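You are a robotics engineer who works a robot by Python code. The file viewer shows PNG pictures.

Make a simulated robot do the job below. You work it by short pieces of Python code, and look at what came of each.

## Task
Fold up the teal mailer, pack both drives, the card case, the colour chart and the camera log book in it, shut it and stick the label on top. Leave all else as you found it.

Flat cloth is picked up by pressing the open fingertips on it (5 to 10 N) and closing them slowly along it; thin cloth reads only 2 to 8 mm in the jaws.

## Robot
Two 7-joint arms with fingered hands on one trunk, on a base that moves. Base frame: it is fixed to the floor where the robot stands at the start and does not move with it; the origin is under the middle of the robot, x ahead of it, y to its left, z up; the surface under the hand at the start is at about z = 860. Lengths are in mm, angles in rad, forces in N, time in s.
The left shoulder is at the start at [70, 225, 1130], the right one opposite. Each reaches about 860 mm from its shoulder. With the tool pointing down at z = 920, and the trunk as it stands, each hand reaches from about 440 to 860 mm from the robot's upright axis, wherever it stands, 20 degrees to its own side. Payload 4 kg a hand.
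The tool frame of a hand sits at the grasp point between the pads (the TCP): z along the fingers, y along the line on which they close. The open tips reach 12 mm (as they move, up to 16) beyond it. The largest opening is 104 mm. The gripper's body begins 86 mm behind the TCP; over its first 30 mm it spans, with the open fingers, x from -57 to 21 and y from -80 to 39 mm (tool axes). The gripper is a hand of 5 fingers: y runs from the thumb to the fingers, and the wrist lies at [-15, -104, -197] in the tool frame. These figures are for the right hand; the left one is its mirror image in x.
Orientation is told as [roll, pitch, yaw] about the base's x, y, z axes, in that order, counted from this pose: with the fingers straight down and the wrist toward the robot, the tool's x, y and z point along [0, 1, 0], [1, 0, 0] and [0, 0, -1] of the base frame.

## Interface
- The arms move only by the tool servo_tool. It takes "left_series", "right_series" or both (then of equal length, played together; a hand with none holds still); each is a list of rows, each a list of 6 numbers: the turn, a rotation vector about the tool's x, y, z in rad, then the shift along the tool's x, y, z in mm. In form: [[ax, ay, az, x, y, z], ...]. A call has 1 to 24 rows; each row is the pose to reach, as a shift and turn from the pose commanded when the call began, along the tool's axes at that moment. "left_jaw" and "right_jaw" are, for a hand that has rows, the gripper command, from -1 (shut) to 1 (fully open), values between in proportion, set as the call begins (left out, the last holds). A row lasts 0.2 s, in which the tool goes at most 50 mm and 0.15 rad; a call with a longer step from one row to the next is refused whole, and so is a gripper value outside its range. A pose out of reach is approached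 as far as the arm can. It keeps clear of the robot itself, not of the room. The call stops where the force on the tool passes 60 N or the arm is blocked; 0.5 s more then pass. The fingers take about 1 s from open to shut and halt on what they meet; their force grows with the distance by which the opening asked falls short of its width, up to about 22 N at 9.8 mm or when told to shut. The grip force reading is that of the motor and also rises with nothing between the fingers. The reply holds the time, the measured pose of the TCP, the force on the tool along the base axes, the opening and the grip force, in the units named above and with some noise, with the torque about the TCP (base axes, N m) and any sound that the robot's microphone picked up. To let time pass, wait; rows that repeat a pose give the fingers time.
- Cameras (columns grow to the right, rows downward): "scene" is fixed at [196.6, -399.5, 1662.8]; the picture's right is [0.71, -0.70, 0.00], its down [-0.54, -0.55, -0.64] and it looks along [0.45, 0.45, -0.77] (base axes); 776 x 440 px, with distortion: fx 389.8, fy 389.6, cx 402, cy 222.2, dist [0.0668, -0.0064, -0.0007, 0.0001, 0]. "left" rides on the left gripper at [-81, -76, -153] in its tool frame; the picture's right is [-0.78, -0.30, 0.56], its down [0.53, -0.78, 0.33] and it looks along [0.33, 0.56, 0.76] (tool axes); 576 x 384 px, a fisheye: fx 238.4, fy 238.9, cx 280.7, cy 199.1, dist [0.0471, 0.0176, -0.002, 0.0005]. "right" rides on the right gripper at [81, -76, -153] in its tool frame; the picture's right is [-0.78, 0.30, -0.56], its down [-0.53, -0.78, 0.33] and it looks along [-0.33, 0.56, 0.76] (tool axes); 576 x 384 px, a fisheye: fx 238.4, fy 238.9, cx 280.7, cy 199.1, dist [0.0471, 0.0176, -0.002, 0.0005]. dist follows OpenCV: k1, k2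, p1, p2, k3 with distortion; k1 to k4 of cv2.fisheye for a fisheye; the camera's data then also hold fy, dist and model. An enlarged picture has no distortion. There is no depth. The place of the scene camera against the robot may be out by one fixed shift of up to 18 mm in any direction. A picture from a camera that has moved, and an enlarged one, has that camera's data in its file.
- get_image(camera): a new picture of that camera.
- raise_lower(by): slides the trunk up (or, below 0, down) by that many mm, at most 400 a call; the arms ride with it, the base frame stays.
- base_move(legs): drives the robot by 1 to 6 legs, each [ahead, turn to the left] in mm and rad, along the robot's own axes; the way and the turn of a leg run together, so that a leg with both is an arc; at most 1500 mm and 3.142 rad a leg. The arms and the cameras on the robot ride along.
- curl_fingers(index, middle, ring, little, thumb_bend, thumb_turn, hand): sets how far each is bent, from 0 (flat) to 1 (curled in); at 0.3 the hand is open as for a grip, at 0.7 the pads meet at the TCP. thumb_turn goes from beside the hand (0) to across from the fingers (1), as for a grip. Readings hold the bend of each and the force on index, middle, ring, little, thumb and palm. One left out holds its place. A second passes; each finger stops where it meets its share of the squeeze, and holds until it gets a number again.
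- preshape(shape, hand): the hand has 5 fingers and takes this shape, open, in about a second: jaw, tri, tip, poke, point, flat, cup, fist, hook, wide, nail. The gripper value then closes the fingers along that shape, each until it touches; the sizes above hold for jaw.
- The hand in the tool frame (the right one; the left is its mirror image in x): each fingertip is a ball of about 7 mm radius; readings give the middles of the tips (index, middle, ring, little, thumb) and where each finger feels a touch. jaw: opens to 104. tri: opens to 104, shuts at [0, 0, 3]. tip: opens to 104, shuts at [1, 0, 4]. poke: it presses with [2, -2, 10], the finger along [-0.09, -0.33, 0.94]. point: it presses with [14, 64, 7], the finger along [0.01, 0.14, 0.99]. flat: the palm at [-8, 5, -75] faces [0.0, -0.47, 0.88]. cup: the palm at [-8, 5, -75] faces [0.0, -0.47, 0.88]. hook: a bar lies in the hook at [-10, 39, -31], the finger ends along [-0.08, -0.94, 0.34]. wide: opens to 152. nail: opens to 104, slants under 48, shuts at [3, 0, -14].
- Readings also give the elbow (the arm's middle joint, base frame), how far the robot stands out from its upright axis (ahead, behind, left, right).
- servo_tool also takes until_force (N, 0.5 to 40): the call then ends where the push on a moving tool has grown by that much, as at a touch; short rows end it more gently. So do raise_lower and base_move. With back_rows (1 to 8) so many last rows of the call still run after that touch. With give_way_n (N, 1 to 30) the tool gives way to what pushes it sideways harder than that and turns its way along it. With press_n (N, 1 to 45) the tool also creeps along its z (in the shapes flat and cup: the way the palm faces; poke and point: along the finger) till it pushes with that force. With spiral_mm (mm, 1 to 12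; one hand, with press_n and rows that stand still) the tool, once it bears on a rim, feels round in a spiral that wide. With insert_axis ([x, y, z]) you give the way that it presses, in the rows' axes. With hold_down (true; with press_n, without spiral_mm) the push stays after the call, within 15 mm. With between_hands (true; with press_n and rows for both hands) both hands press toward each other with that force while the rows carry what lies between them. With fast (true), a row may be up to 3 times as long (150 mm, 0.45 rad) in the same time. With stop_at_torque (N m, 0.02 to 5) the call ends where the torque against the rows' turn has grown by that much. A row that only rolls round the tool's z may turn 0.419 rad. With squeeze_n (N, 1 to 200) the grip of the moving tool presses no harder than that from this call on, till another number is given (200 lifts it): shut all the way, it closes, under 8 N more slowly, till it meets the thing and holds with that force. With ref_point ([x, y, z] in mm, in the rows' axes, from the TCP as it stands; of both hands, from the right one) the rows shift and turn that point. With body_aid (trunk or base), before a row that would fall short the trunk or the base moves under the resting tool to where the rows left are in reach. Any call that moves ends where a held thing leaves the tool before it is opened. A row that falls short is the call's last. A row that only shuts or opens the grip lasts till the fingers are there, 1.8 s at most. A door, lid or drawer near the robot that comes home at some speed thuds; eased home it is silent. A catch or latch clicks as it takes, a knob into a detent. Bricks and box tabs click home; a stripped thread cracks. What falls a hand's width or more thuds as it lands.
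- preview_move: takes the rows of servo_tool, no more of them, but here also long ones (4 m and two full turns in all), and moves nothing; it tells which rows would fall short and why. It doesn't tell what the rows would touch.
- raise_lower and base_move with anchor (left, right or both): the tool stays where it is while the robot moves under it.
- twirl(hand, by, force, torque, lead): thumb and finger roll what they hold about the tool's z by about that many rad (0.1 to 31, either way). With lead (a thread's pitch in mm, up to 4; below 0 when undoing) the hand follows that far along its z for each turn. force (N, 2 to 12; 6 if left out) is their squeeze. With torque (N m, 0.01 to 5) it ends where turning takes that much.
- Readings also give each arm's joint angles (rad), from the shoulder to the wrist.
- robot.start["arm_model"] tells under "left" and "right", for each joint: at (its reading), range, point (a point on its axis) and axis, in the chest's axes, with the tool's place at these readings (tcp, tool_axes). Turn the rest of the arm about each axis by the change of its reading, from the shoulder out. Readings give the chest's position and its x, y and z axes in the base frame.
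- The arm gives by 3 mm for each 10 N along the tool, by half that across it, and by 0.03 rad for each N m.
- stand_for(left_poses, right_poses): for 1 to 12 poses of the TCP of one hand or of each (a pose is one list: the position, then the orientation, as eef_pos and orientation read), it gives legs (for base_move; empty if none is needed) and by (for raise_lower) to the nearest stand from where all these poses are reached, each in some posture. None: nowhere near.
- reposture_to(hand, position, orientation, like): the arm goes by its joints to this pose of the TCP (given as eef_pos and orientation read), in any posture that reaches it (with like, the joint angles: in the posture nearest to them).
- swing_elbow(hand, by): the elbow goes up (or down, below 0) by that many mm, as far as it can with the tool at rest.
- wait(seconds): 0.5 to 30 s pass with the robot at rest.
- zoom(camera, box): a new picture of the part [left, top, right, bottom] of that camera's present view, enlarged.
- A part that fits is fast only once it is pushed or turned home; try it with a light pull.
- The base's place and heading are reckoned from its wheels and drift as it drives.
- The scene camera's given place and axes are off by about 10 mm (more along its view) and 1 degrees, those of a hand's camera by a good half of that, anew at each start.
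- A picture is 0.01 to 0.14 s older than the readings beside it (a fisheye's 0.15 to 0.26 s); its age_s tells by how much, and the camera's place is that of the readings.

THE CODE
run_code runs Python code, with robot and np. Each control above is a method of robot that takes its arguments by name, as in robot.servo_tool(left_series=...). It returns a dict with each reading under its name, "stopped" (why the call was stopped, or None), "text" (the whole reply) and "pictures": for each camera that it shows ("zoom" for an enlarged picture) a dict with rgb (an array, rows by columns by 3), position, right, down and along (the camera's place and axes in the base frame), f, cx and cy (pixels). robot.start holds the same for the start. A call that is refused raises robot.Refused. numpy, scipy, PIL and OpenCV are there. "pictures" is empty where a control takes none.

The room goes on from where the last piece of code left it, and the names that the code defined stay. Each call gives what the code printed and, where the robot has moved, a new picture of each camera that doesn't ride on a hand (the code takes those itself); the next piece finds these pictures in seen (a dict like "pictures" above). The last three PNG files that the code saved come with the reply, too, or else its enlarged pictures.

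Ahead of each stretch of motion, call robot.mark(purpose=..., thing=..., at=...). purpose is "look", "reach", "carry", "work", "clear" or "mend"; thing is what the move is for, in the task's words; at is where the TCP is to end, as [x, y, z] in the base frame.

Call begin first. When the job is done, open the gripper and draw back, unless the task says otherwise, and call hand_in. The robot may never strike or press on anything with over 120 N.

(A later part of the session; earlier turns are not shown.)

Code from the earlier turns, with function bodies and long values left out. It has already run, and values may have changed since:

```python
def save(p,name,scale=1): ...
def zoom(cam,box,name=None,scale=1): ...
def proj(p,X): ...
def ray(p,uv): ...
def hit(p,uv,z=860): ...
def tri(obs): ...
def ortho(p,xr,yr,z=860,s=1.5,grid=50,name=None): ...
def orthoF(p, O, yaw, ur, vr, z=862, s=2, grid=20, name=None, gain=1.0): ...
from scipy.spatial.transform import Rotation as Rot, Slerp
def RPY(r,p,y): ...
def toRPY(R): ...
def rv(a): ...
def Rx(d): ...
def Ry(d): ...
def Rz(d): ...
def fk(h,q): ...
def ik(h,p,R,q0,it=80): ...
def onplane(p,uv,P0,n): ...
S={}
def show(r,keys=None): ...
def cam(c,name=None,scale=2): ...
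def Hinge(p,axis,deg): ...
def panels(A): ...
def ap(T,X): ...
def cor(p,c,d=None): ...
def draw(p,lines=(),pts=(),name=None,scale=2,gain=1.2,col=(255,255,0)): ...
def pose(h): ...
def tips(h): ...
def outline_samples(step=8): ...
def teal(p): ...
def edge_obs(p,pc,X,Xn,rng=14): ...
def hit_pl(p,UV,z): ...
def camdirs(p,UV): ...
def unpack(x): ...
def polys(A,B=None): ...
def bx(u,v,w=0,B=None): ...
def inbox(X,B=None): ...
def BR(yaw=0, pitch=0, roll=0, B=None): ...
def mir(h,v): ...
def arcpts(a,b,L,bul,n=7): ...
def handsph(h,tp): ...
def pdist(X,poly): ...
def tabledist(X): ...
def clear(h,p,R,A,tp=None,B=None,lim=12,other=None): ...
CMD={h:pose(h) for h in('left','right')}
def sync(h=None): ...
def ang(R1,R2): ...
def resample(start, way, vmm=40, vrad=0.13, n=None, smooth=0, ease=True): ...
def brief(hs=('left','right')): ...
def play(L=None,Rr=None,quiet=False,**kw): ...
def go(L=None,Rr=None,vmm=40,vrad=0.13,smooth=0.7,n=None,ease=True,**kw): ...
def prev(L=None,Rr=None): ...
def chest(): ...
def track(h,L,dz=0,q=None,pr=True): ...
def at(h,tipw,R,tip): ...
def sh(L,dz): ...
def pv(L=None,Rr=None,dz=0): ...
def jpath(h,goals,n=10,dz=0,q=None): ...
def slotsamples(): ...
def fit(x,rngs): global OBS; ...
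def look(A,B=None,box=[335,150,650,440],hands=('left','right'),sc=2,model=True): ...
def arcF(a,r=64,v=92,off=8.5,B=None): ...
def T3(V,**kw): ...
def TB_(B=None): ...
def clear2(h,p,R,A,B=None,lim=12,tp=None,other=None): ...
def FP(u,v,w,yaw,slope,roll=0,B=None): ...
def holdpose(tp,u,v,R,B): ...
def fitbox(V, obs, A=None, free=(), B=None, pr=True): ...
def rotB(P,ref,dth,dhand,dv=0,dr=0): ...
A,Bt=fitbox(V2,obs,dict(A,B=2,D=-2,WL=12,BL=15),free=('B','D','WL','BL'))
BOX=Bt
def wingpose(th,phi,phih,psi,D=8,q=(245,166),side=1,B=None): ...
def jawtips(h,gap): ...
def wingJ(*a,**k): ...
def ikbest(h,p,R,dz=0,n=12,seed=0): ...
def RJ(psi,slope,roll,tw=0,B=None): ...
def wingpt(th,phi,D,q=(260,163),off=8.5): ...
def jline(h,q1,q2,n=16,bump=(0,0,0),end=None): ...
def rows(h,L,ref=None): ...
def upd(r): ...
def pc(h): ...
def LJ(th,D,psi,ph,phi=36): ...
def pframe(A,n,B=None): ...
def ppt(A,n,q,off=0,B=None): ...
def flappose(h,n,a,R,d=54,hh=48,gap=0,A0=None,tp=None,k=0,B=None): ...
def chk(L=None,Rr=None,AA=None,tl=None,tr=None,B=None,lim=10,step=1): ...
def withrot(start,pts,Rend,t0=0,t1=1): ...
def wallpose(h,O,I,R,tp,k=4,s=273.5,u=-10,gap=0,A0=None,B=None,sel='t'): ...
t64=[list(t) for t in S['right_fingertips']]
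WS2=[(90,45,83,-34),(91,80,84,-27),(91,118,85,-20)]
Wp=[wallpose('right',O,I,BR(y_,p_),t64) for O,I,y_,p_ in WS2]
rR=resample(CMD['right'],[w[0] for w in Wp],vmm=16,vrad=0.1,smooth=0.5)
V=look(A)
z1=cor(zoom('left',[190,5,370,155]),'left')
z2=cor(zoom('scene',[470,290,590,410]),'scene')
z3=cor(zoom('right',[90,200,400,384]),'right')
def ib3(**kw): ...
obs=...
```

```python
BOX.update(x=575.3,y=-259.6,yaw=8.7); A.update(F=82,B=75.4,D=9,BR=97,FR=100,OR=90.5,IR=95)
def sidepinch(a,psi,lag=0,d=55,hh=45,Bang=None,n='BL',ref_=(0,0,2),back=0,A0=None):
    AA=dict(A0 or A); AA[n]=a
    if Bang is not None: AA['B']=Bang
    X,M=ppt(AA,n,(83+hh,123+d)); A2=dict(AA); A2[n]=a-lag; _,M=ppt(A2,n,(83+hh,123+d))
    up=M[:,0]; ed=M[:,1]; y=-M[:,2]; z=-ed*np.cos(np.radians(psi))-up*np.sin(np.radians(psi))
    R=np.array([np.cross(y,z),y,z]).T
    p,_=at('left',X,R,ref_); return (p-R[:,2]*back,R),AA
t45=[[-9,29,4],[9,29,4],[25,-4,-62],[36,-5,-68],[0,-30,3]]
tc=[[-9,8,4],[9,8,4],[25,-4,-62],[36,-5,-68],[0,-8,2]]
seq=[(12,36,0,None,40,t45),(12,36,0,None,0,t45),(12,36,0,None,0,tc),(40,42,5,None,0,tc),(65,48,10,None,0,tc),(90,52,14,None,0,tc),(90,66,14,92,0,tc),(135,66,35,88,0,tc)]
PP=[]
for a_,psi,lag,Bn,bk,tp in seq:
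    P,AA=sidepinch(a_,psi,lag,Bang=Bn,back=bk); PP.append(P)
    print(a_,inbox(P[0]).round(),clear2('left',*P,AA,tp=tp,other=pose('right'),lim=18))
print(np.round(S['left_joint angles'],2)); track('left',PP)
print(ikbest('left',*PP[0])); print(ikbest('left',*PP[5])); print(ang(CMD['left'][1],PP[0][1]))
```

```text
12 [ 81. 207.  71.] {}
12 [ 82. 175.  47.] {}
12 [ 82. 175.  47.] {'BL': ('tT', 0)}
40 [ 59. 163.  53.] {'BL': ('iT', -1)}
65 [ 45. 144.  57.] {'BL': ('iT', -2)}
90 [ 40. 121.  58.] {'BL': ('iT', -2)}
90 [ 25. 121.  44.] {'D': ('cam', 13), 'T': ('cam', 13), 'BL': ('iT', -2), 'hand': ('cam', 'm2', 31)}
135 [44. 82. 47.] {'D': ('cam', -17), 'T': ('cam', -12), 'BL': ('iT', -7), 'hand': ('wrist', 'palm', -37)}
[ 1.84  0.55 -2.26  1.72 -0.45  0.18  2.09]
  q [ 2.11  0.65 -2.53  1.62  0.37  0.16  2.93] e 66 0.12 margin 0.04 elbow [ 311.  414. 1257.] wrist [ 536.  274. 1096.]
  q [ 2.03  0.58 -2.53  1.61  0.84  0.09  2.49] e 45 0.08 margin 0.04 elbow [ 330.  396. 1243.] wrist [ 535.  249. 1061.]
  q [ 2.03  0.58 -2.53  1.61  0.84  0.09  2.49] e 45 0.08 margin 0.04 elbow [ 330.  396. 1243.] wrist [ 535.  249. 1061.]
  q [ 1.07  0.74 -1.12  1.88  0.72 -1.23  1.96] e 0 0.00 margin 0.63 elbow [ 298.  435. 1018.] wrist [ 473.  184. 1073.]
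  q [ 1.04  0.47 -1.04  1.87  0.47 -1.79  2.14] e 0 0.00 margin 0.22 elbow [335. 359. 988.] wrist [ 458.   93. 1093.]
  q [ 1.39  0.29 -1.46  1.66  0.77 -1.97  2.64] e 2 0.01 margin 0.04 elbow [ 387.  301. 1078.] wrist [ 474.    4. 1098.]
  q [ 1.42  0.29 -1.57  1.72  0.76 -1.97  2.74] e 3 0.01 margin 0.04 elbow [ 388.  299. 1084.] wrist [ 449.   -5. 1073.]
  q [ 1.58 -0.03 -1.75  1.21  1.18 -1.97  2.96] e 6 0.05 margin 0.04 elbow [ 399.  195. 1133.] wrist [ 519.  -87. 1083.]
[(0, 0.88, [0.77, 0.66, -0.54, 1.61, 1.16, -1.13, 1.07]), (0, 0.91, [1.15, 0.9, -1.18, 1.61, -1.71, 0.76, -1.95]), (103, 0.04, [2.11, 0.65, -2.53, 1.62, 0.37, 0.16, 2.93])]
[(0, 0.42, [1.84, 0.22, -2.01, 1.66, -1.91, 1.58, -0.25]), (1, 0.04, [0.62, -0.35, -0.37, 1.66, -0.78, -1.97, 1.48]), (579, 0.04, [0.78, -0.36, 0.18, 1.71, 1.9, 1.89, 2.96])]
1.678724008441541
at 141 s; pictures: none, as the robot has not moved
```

```python
PS0,_=sidepinch(12,26,4,d=27,hh=54,back=66); PS1,_=sidepinch(12,26,4,d=27,hh=54); PS2,A2=sidepinch(12,26,4,d=27,hh=54,Bang=90)
for P,AA,tp in((PS0,A,t45),(PS1,A,t45),(PS1,A,tc),(PS2,A2,tc)): print(inbox(P[0]).round(),clear2('left',*P,AA,tp=tp,other=pose('right'),lim=20))
print(ikbest('left',*PS1)); print(ang(CMD['left'][1],PS0[1]))
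pl,Rl=pose('left'); b0=inbox(PS0[0])
WL_=[(pl+[0,0,10],CMD['left'][1])]+withrot((pl+[0,0,10],CMD['left'][1]),[bx(-2,90,55),bx(10,150,85),bx(35,205,95),bx(b0[0]-12,b0[1]+12,b0[2]+6),PS0[0]],PS0[1],0.1,0.95)+[PS1]
rL=resample(CMD['left'],WL_,34,0.13,None,0.5); print(len(rL))
chk(rL,None,tl=t45,lim=12)
pv(rL,None)
```

```text
[ 89. 207.  84.] {}
[ 90. 149.  54.] {'BL': ('r7', 1)}
[ 90. 149.  54.] {'B': ('iT', 14), 'BL': ('tT', -1)}
[ 76. 149.  54.] {'B': ('iT', 14), 'BL': ('tT', -1)}
[(0, 0.13, [1.87, 0.64, -2.44, 1.55, 0.96, 0.18, 2.33]), (0, 0.94, [0.7, 0.54, -0.54, 1.55, 1.2, -0.96, 1.04]), (0, 0.97, [1.04, 0.79, -1.14, 1.55, -1.66, 0.59, -1.98])]
1.72026361609028
17
0 [('L', [-7.0, 73.0, 18.0], {'base': ('tT', -1), 'table': ('tT', 1), 'hand': ('i2', 'iT', 35)})]
1 [('L', [-4.0, 85.0, 45.0], {'hand': ('i3', 'm7', 38)})]
4 [('L', [5.0, 126.0, 73.0], {'WL': ('l1', 7)})]
5 [('L', [8.0, 139.0, 79.0], {'WL': ('r1', 8)})]
6 [('L', [11.0, 152.0, 85.0], {'WL': ('m2', 8)})]
7 [('L', [17.0, 165.0, 88.0], {'WL': ('m4', 5)})]
8 [('L', [23.0, 178.0, 90.0], {'WL': ('i4', 12)})]
15 [('L', [89.0, 164.0, 61.0], {'BL': ('r6', 11)})]
16 [('L', [90.0, 149.0, 54.0], {'BL': ('r7', 1)})]
every row is in reach
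at 141 s; pictures: scene
```

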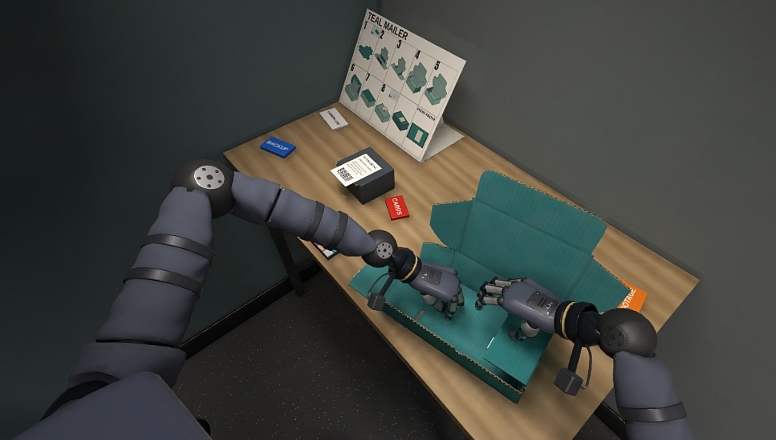

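```python
PS0,_=sidepinch(12,26,4,d=31,hh=54,back=62); PS1,_=sidepinch(12,26,4,d=31,hh=54)
b0=inbox(PS0[0])
WL_=[(pl+[0,0,10],CMD['left'][1])]+withrot((pl+[0,0,10],CMD['left'][1]),[bx(-8,95,52),bx(-10,160,74),bx(15,218,88),bx(b0[0]-14,b0[1]+12,b0[2]+4),PS0[0]],PS0[1],0.1,0.95)+[PS1]
rL=resample(CMD['left'],WL_,34,0.13,None,0.5); print(len(rL))
chk(rL,None,tl=t45,lim=12)
pr,Rr0=pose('right'); RP=(np.array([pr[0],pr[1]+1.5,pr[2]-11.5]),CMD['right'][1])
rR=resample(CMD['right'],[RP],n=2,ease=False)
robot.mark(purpose='mend',thing='back wall of the teal mailer, by its left flap',at=PS1[0].tolist())
r=play(rL,rR,left_jaw=44/52-1)
print(np.round(S['left_joint angles'],2),S['left_fingertips'])
V=look(A)
```

```text
18
0 [('L', [-8.0, 73.0, 16.0], {'base': ('tT', -2), 'table': ('tT', 0), 'hand': ('i2', 'iT', 36)})]
17 [('L', [89.0, 152.0, 54.0], {'BL': ('r6', 3)})]
  >> left_touch: [-, -, [24.8, -4.7, -37.6], -, -] | right_touch: [-, -, -, -, [4.6, -43.5, 11.0]] | left joints allow a turn about the tool's z of: [1.92, -0.175] | right joints allow a turn about the tool's z of: [3.316, -2.443]
L p [639.  -91.  915.5] box [ 88.5 157.   53.8] err [-1.   4.6 -0. ] 0.004 F [-1.4, 4.6, 0.4] gap 41.9 ff [0.1, 0.1, 0.7, 0.0, 0.0, 0.0]
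R p [ 572.  -288.8  967.6] box [ -7.7 -28.4 105.9] err [ 0.2  1.9 12. ] 0.025 F [1.7, -0.2, 22.6] gap 65.8 ff [0.1, 0.1, 0.0, 0.1, 23.7, 0.1]
[ 1.82  0.72 -2.32  1.56  0.4   0.13  2.8 ] [[-8.7, 28.7, 4.3], [8.7, 29.0, 4.2], [24.4, -6.9, -57.1], [36.0, -8.2, -61.9], [-0.4, -29.8, 3.2]]
at 145 s; pictures: scene, a.png, b.png, c.png
```

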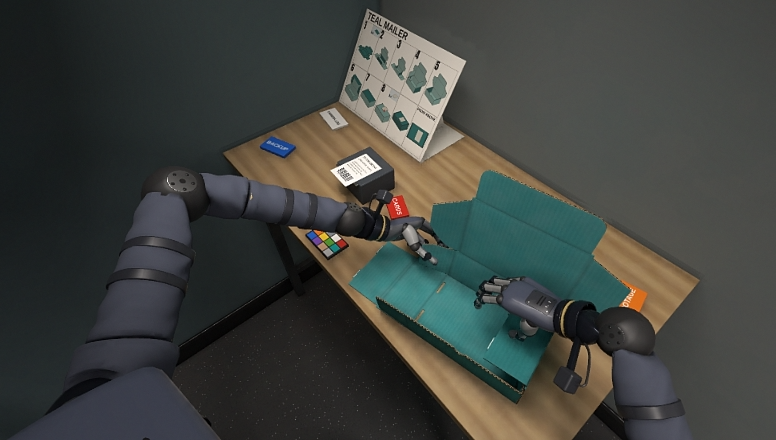

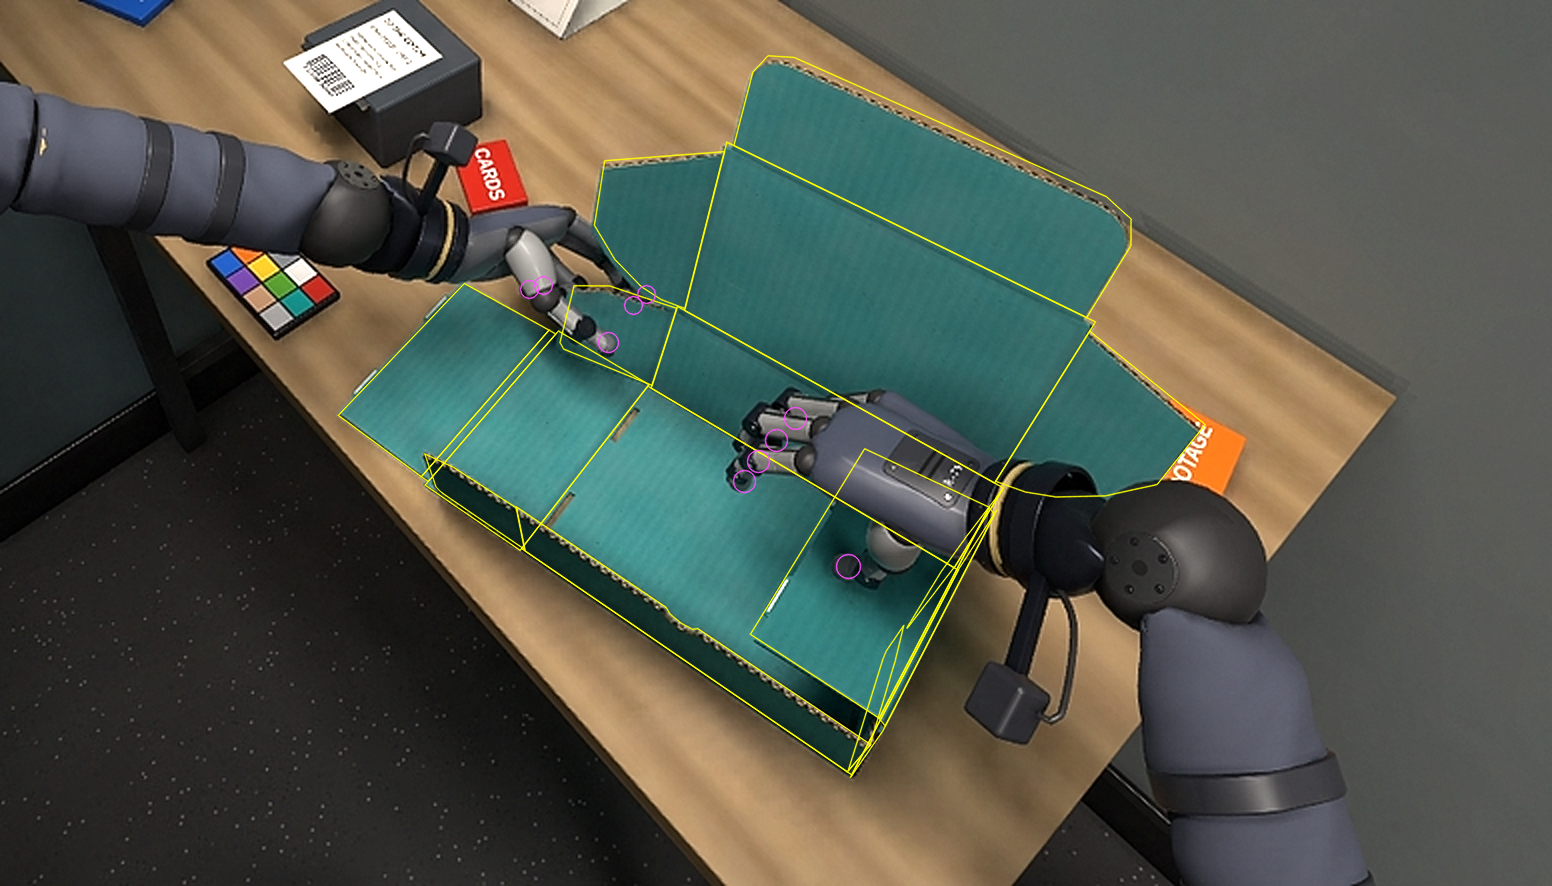

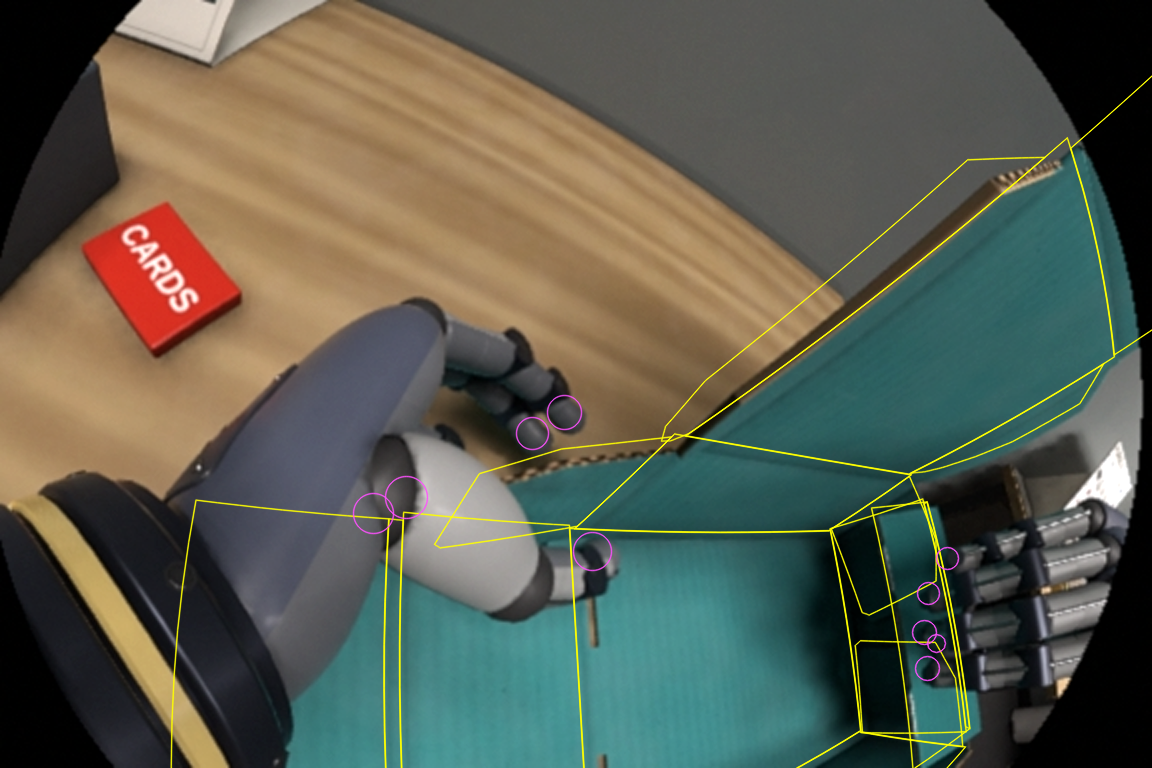

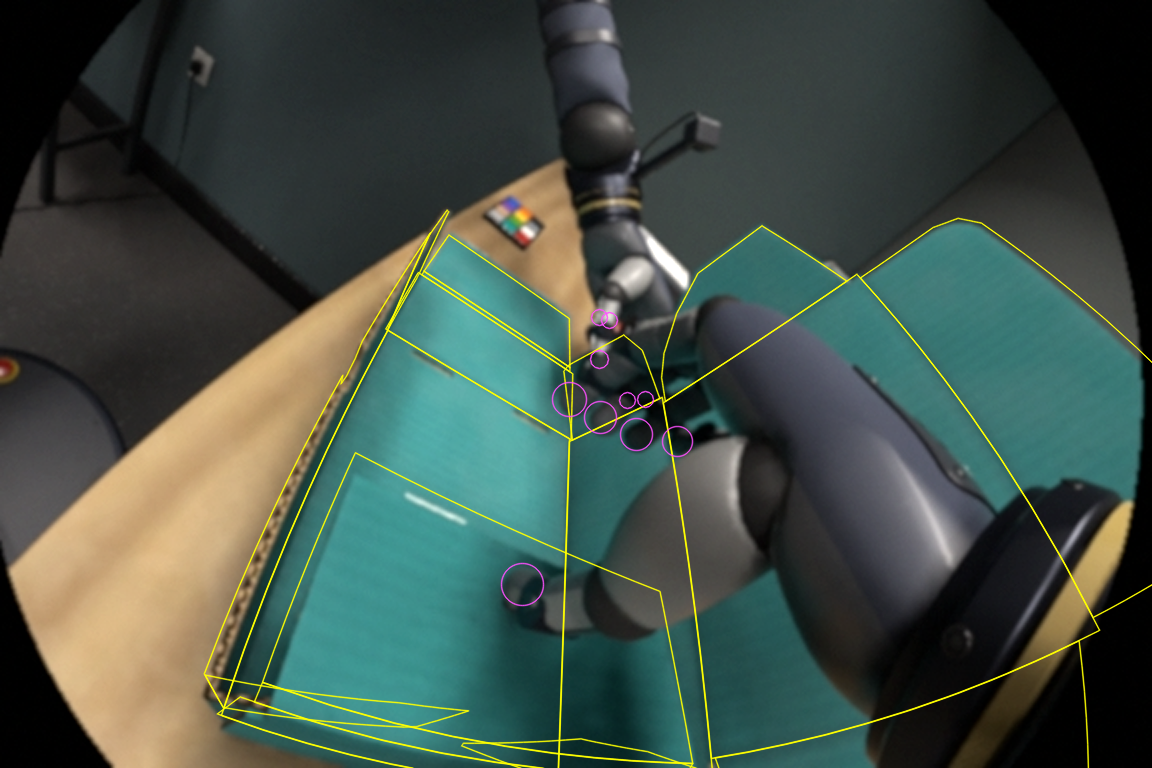

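```python
PS1,_=sidepinch(12,26,4,d=38,hh=54)
robot.mark(purpose='mend',thing='back wall of the teal mailer, by its left flap',at=PS1[0].tolist())
r=play([PS1]*4,None,left_jaw=-1,squeeze_n=22)
print(S['left_fingertips'],S.get('left_touch'))
V=look(A)
```

```text
>> left_mean force: [0.53, -0.22, 0.45] | left_touch: [[-7.7, -1.4, 5.1], [12.1, 0.4, 3.2], -, -, [1.3, -3.9, 2.2]] | right_mean force: [1.41, -3.48, 21.71] | right_touch: [-, -, -, -, [3.5, -40.0, 11.3]] | left joints allow a turn about the tool's z of: [1.745, -0.175]
L p [639.7 -90.4 914.7] box [ 89.3 157.5  53. ] err [ 2.1 -1.2 -1.2] 0.008 F [2.8, -1.9, 2.7] gap 0.0 ff [12.0, 8.6, 0.0, 0.1, 19.6, 0.0]
[[-6.3, 3.5, 3.5], [12.1, 3.8, 2.7], [25.1, -6.4, -59.0], [36.4, -8.2, -65.8], [0.9, -7.7, 2.2]] [[-7.7, -1.4, 5.1], [12.1, 0.4, 3.2], None, None, [1.3, -3.9, 2.2]]
at 147 s; pictures: scene, a.png, b.png, c.png
```

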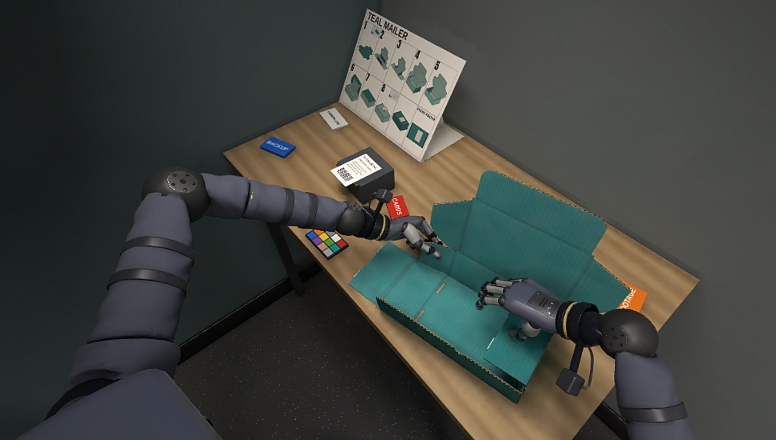

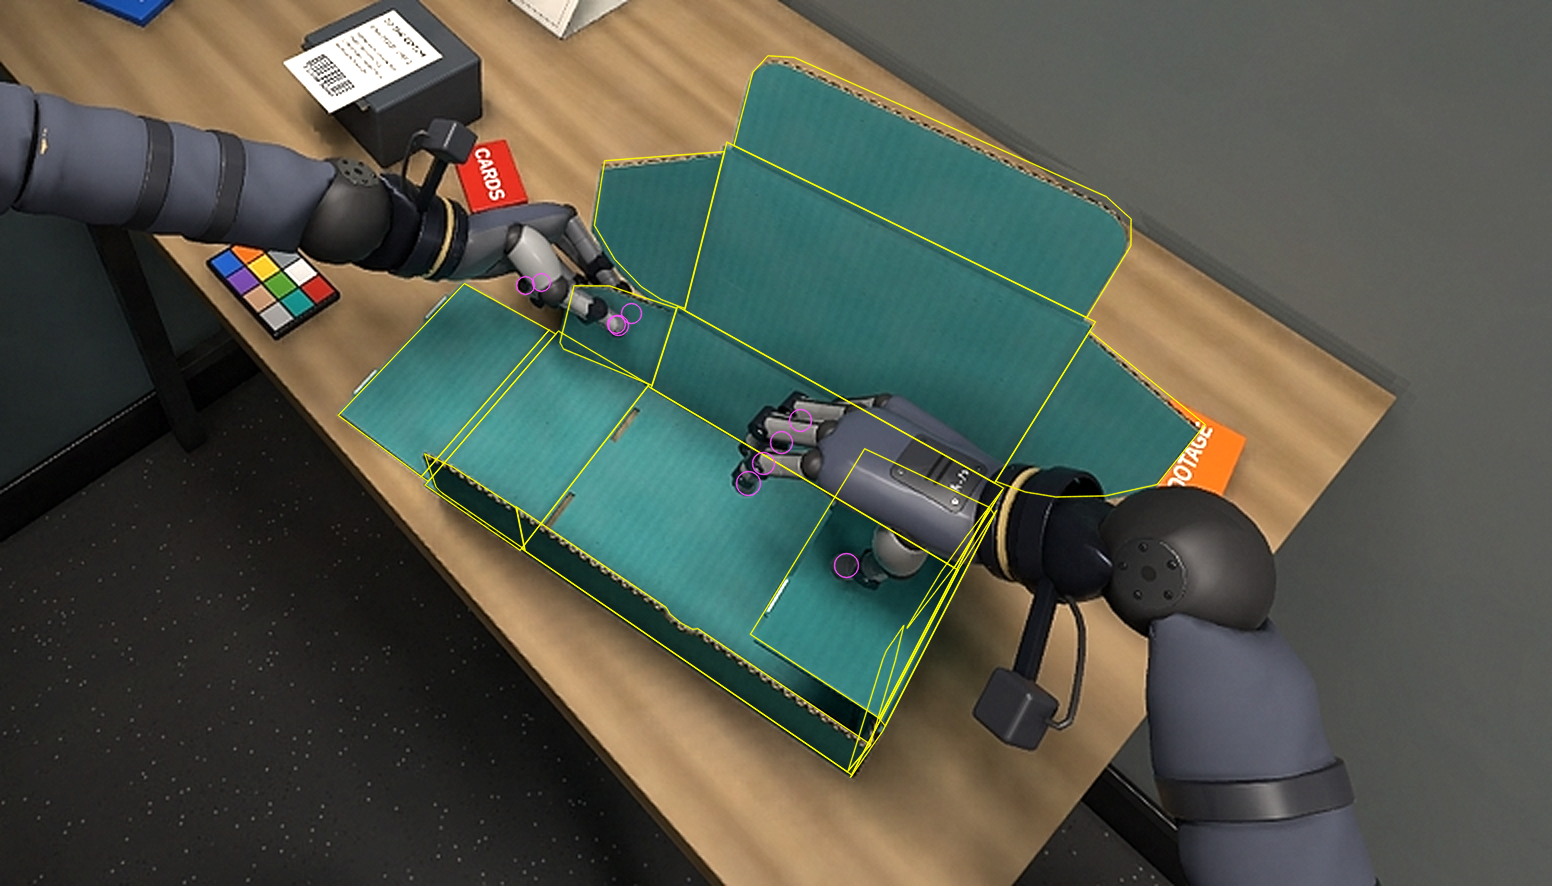

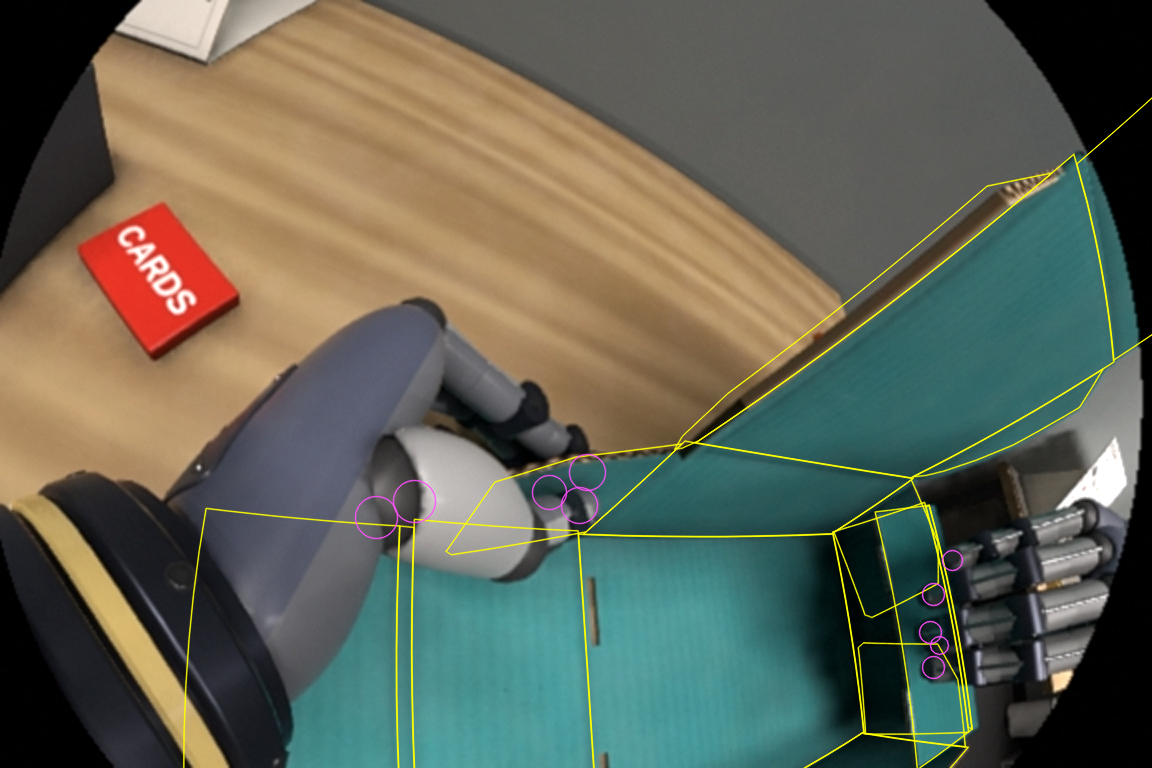

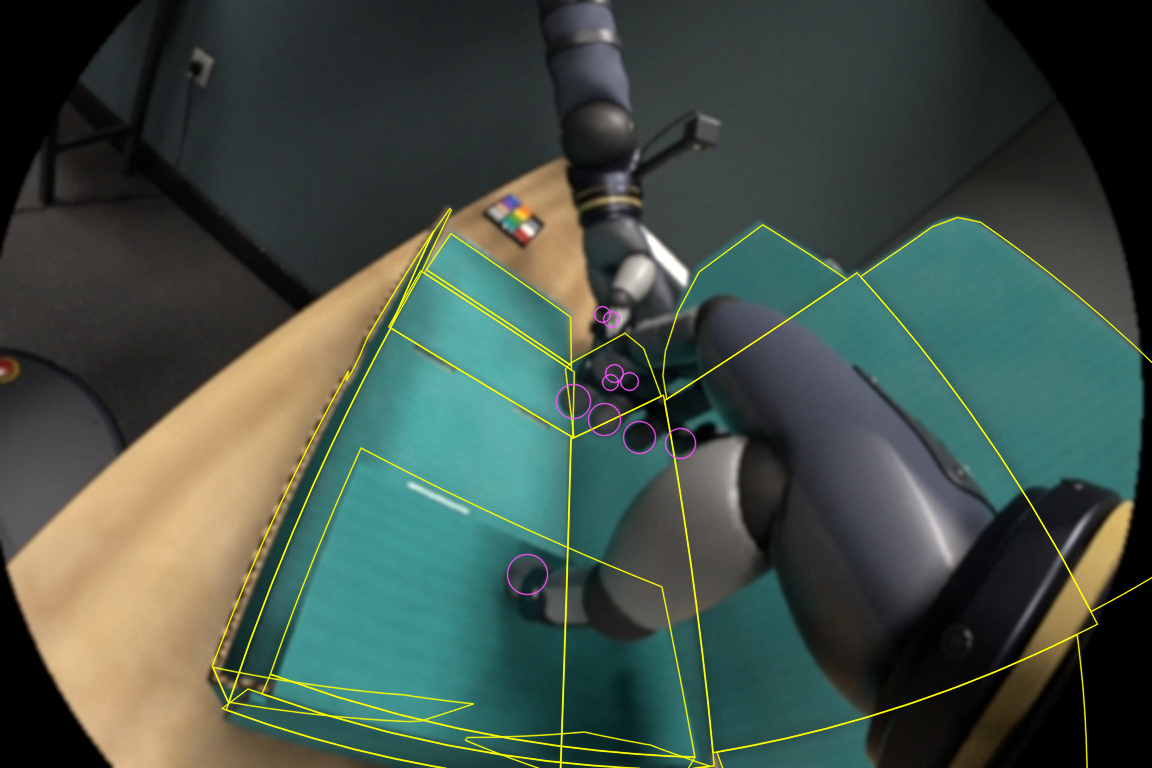

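```python
def rotabout(P,pt,axis,deg):
    Rm=Rot.from_rotvec(np.asarray(axis)/np.linalg.norm(axis)*np.radians(deg)).as_matrix(); return (pt+Rm@(P[0]-pt),Rm@P[1])
ev=Rz(BOX['yaw'])@[0,1,0]; eu=Rz(BOX['yaw'])@[1,0,0]
LB=rotabout(CMD['left'],bx(81.5,0,0),-ev,14.5); LB=(LB[0]-[0,0,1.0],LB[1]); print(inbox(LB[0]))
t64=[[5.7,38.4,4.6],[-10.8,39.5,3.9],[-28.1,39.9,-0.2],[-42.1,41.1,-11.9],[-0.5,-40.3,3.5]]
def th(v,w,p,u=-14,y=86): return at('right',bx(u,v,w),BR(y,p),t64[4])
WR_=[th(-66,104,-22,-10),th(-88,140,-30),th(-135,160,-38),th(-185,156,-44),th(-222,128,-46,-18,88),th(-226,104,-46,-18,88)]
rR=resample(CMD['right'],WR_,26,0.13,None,0.4); print(len(rR))
rL=[CMD['left']]*3+resample(CMD['left'],[LB],n=6)
A2=dict(A,B=89,OR=60,IR=45,BR=88,FR=92)
chk(None,rR[5:],AA=A2,tr=t64,lim=25)
chk(None,rR[5:],AA=dict(A2,OR=68,IR=62),tr=t64,lim=15)
pv(rL+[rL[-1]]*(len(rR)-len(rL)),rR)
```

```text
[ 73.59 159.07  52.92]
11
0 [('R', [-12.0, -114.0, 187.0], {'D': ('l5', 20), 'T': ('l5', 21), 'WR': ('l5', 22), 'IR': ('tT', -6)})]
1 [('R', [-13.0, -140.0, 187.0], {'D': ('lT', 24), 'WR': ('l7', 23), 'IR': ('tT', 13)})]
4 [('R', [-18.0, -198.0, 148.0], {'IR': ('iT', 19)})]
5 [('R', [-18.0, -201.0, 135.0], {'IR': ('iT', 17)})]
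every row is in reach
at 147 s; pictures: scene
```

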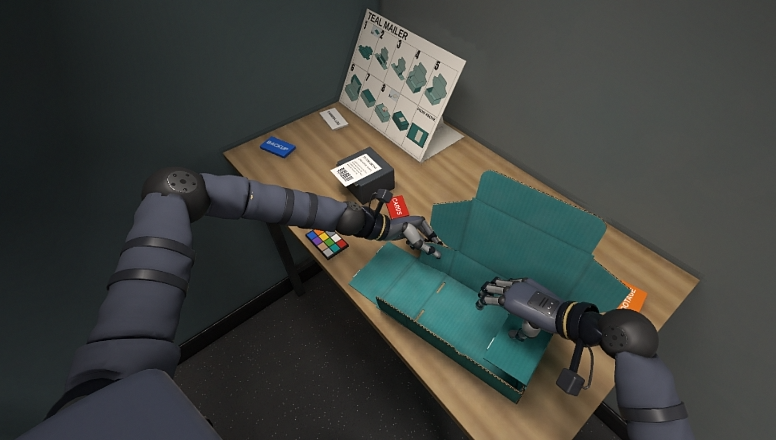

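```python
WR_=[th(-67,103,-22,-10),th(-88,130,-32),th(-128,140,-44),th(-175,136,-50),th(-222,122,-48,-18,88),th(-226,104,-46,-18,88)]
rR=resample(CMD['right'],WR_,26,0.13,None,0.4); print(len(rR))
chk(None,rR[5:],AA=A2,tr=t64,lim=15)
robot.mark(purpose='mend',thing='back wall and right inner wall of the teal mailer',at=rR[-1][0].tolist())
r=play(rL,rR)
A.update(B=89,OR=60,IR=45,BR=88,FR=92)
V=look(A)
```

```text
11
0 [('R', [-13.0, -113.0, 170.0], {'IR': ('t7', -7)})]
1 [('R', [-13.0, -137.0, 169.0], {'IR': ('tT', 2)})]
  >> left_touch: [[-9.5, -2.1, 4.2], [8.2, -0.8, 2.0], -, -, [-1.4, -3.7, 3.3]] | left joints allow a turn about the tool's z of: [2.094, -0.524] | right joints allow a turn about the tool's z of: [4.538, -1.745]
L p [628.1 -88.6 914.4] box [ 78.1 161.   52.7] err [ 4.1  2.6 -0.2] 0.006 F [2.1, 0.1, 5.2] gap 0.0 ff [15.5, 7.7, 0.0, 0.0, 21.6, 0.1]
R p [ 589.4 -458.7  997.8] box [ -16.2 -198.9  136.1] err [1.2 1.8 0.7] 0.006 F [0.3, 0.1, -0.1] gap 64.4 ff [0.0, 0.0, 0.0, 0.0, 0.0, 0.0]
at 151 s; pictures: scene, a.png, b.png, c.png
```

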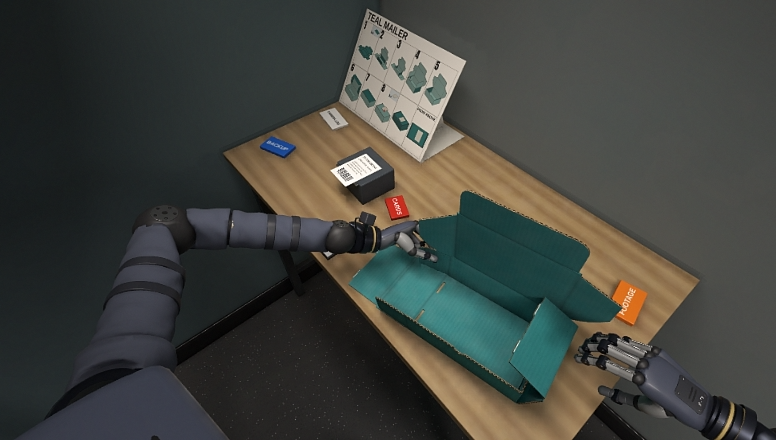

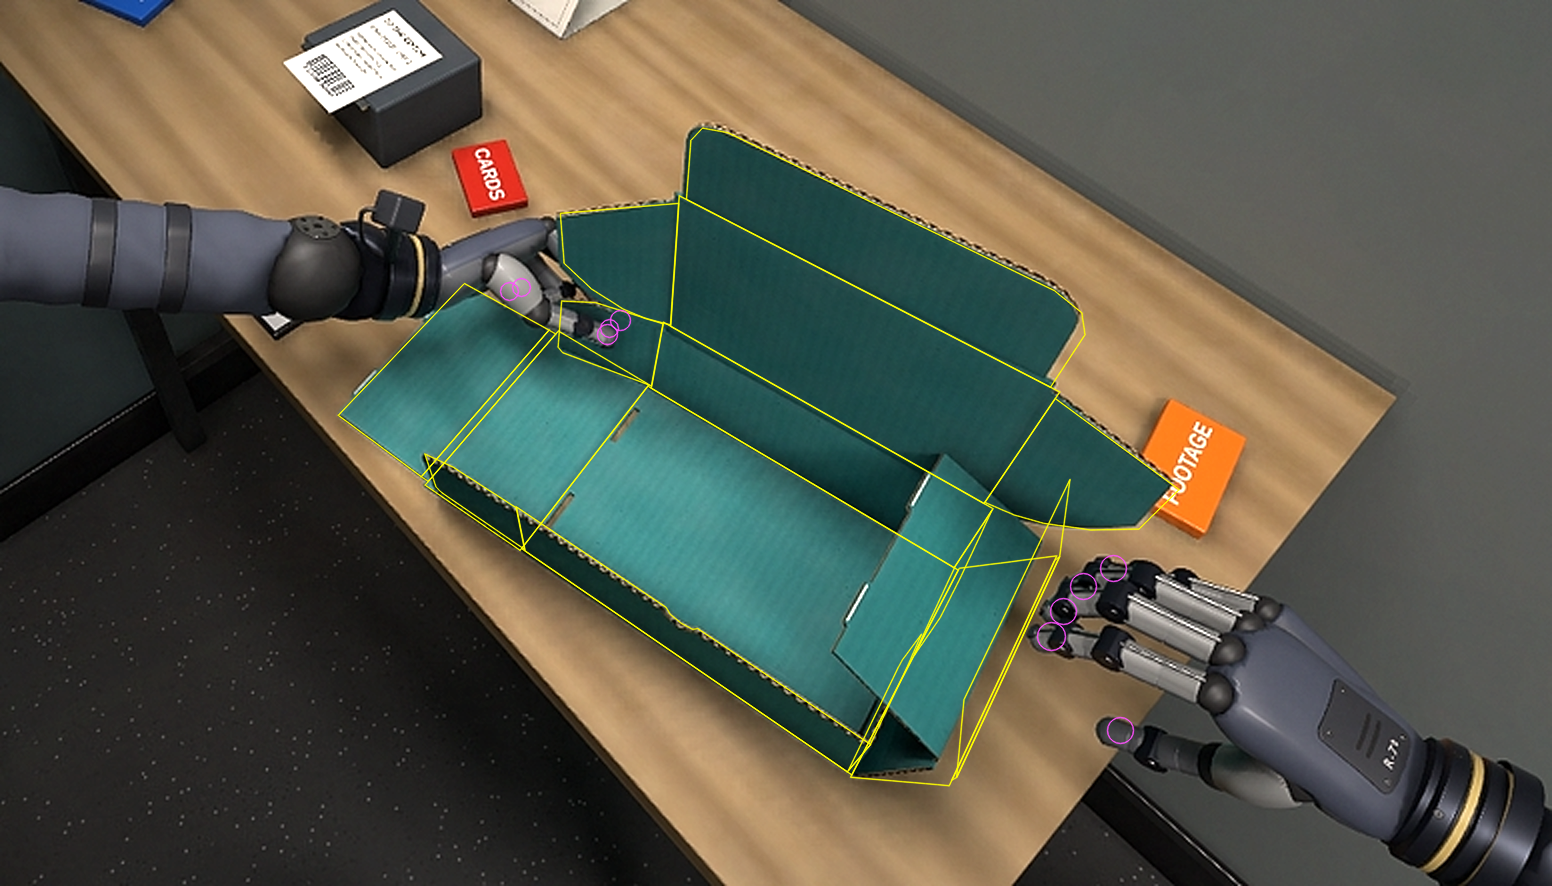

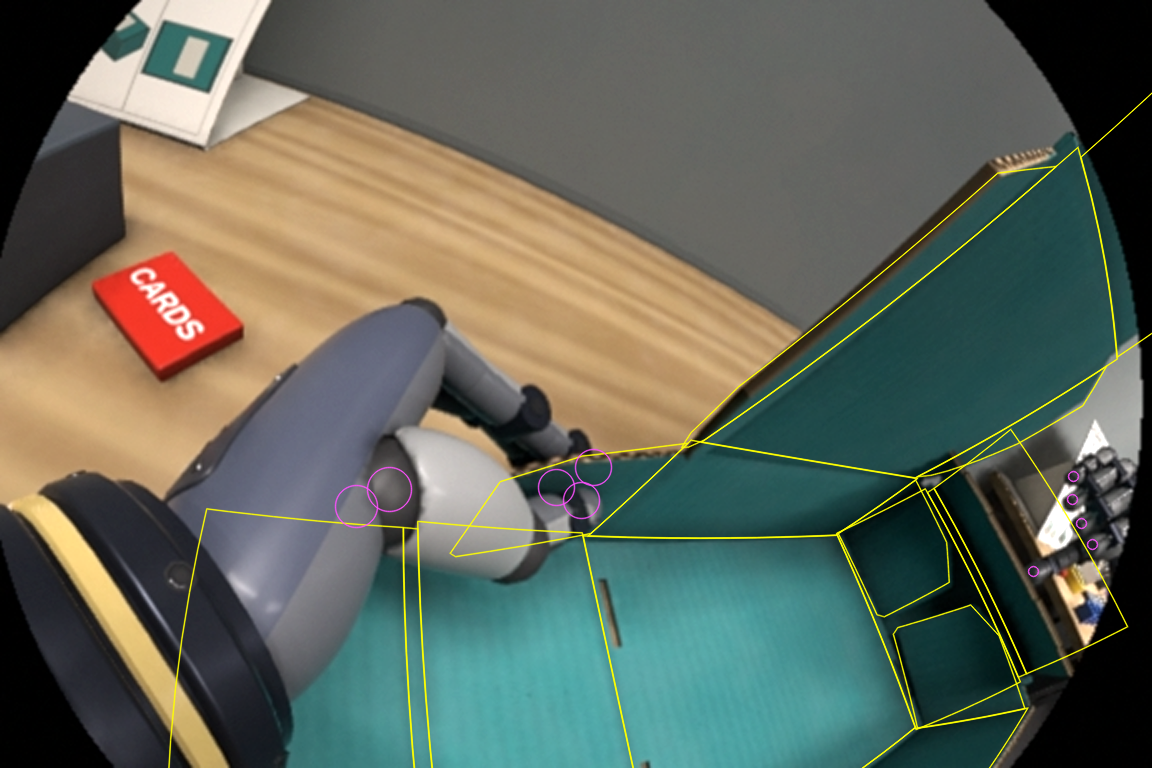

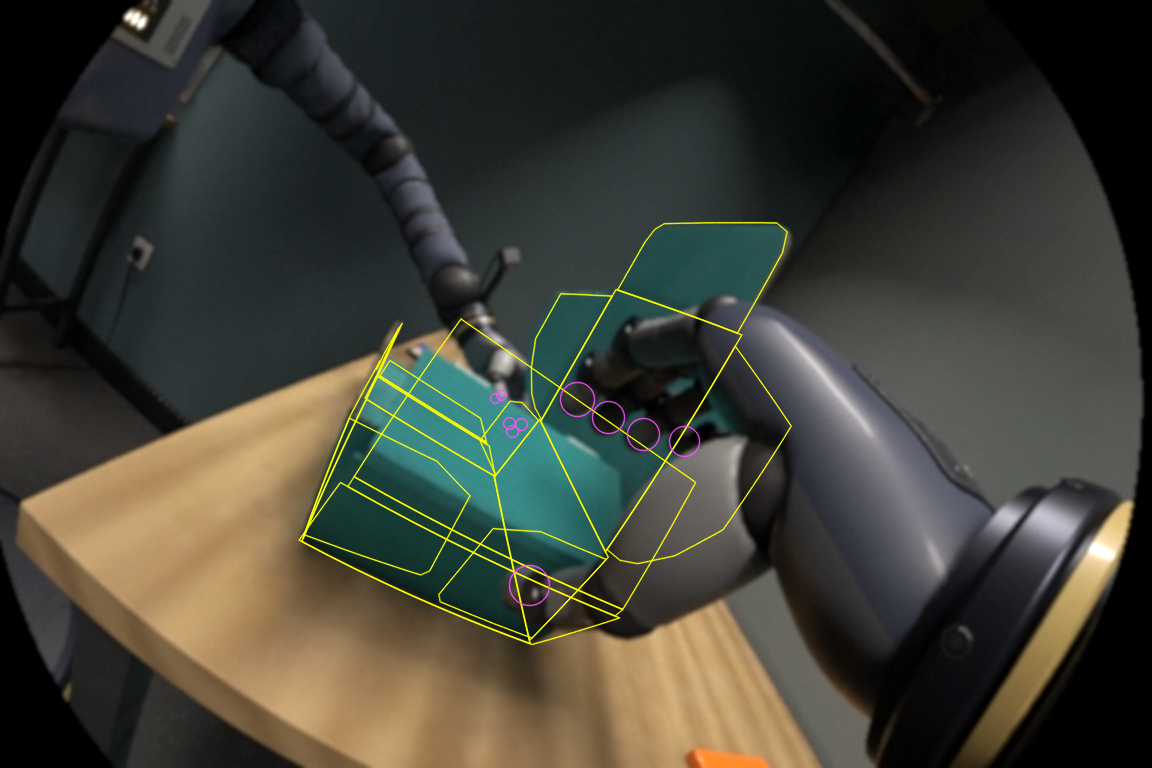

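```python
z1=cor(zoom('left',[400,215,550,375]),'left'); draw(z1,[],[],'a.png',2,gain=3.5)
z2=cor(zoom('scene',[490,290,600,410]),'scene'); draw(z2,[],[],'b.png',2,gain=1.8)
V.update(z1=z1,z2=z2)
obs=[('scene',(833,651),'IR',(-75,-300.5)),('scene',(944,454),'IR',(75,-300.5)),('scene',(936,766),'OR',(-84.7,-211)),('scene',(1057,393),'D',(330,-117)),('scene',(679,194),'D',(330,117)),('scene',(338,413),'IL',(-78,300.5)),('scene',(426,456),'FL',(-150,201)),('scene',(851,774),'base',(-83,-126)),('right',(619,471),'IR',(75,-300.5))]
a,b=fitbox(V,obs,A,free=('B','F','OR','IR'))
```

```text
{'x': 575.4, 'y': -259.6, 'yaw': 8.6, 'z': 861.7} {'F': 81.2, 'B': 89.1, 'D': 9.0, 'WL': 26.0, 'BL': 12.0, 'BR': 88.0, 'FR': 92.0, 'OR': 68.6, 'IR': 81.8} [3.6 0.9 2.9 1.1 0.9 1.  2.  0.3 1.8]
at 151 s; pictures: a.png, b.png
```

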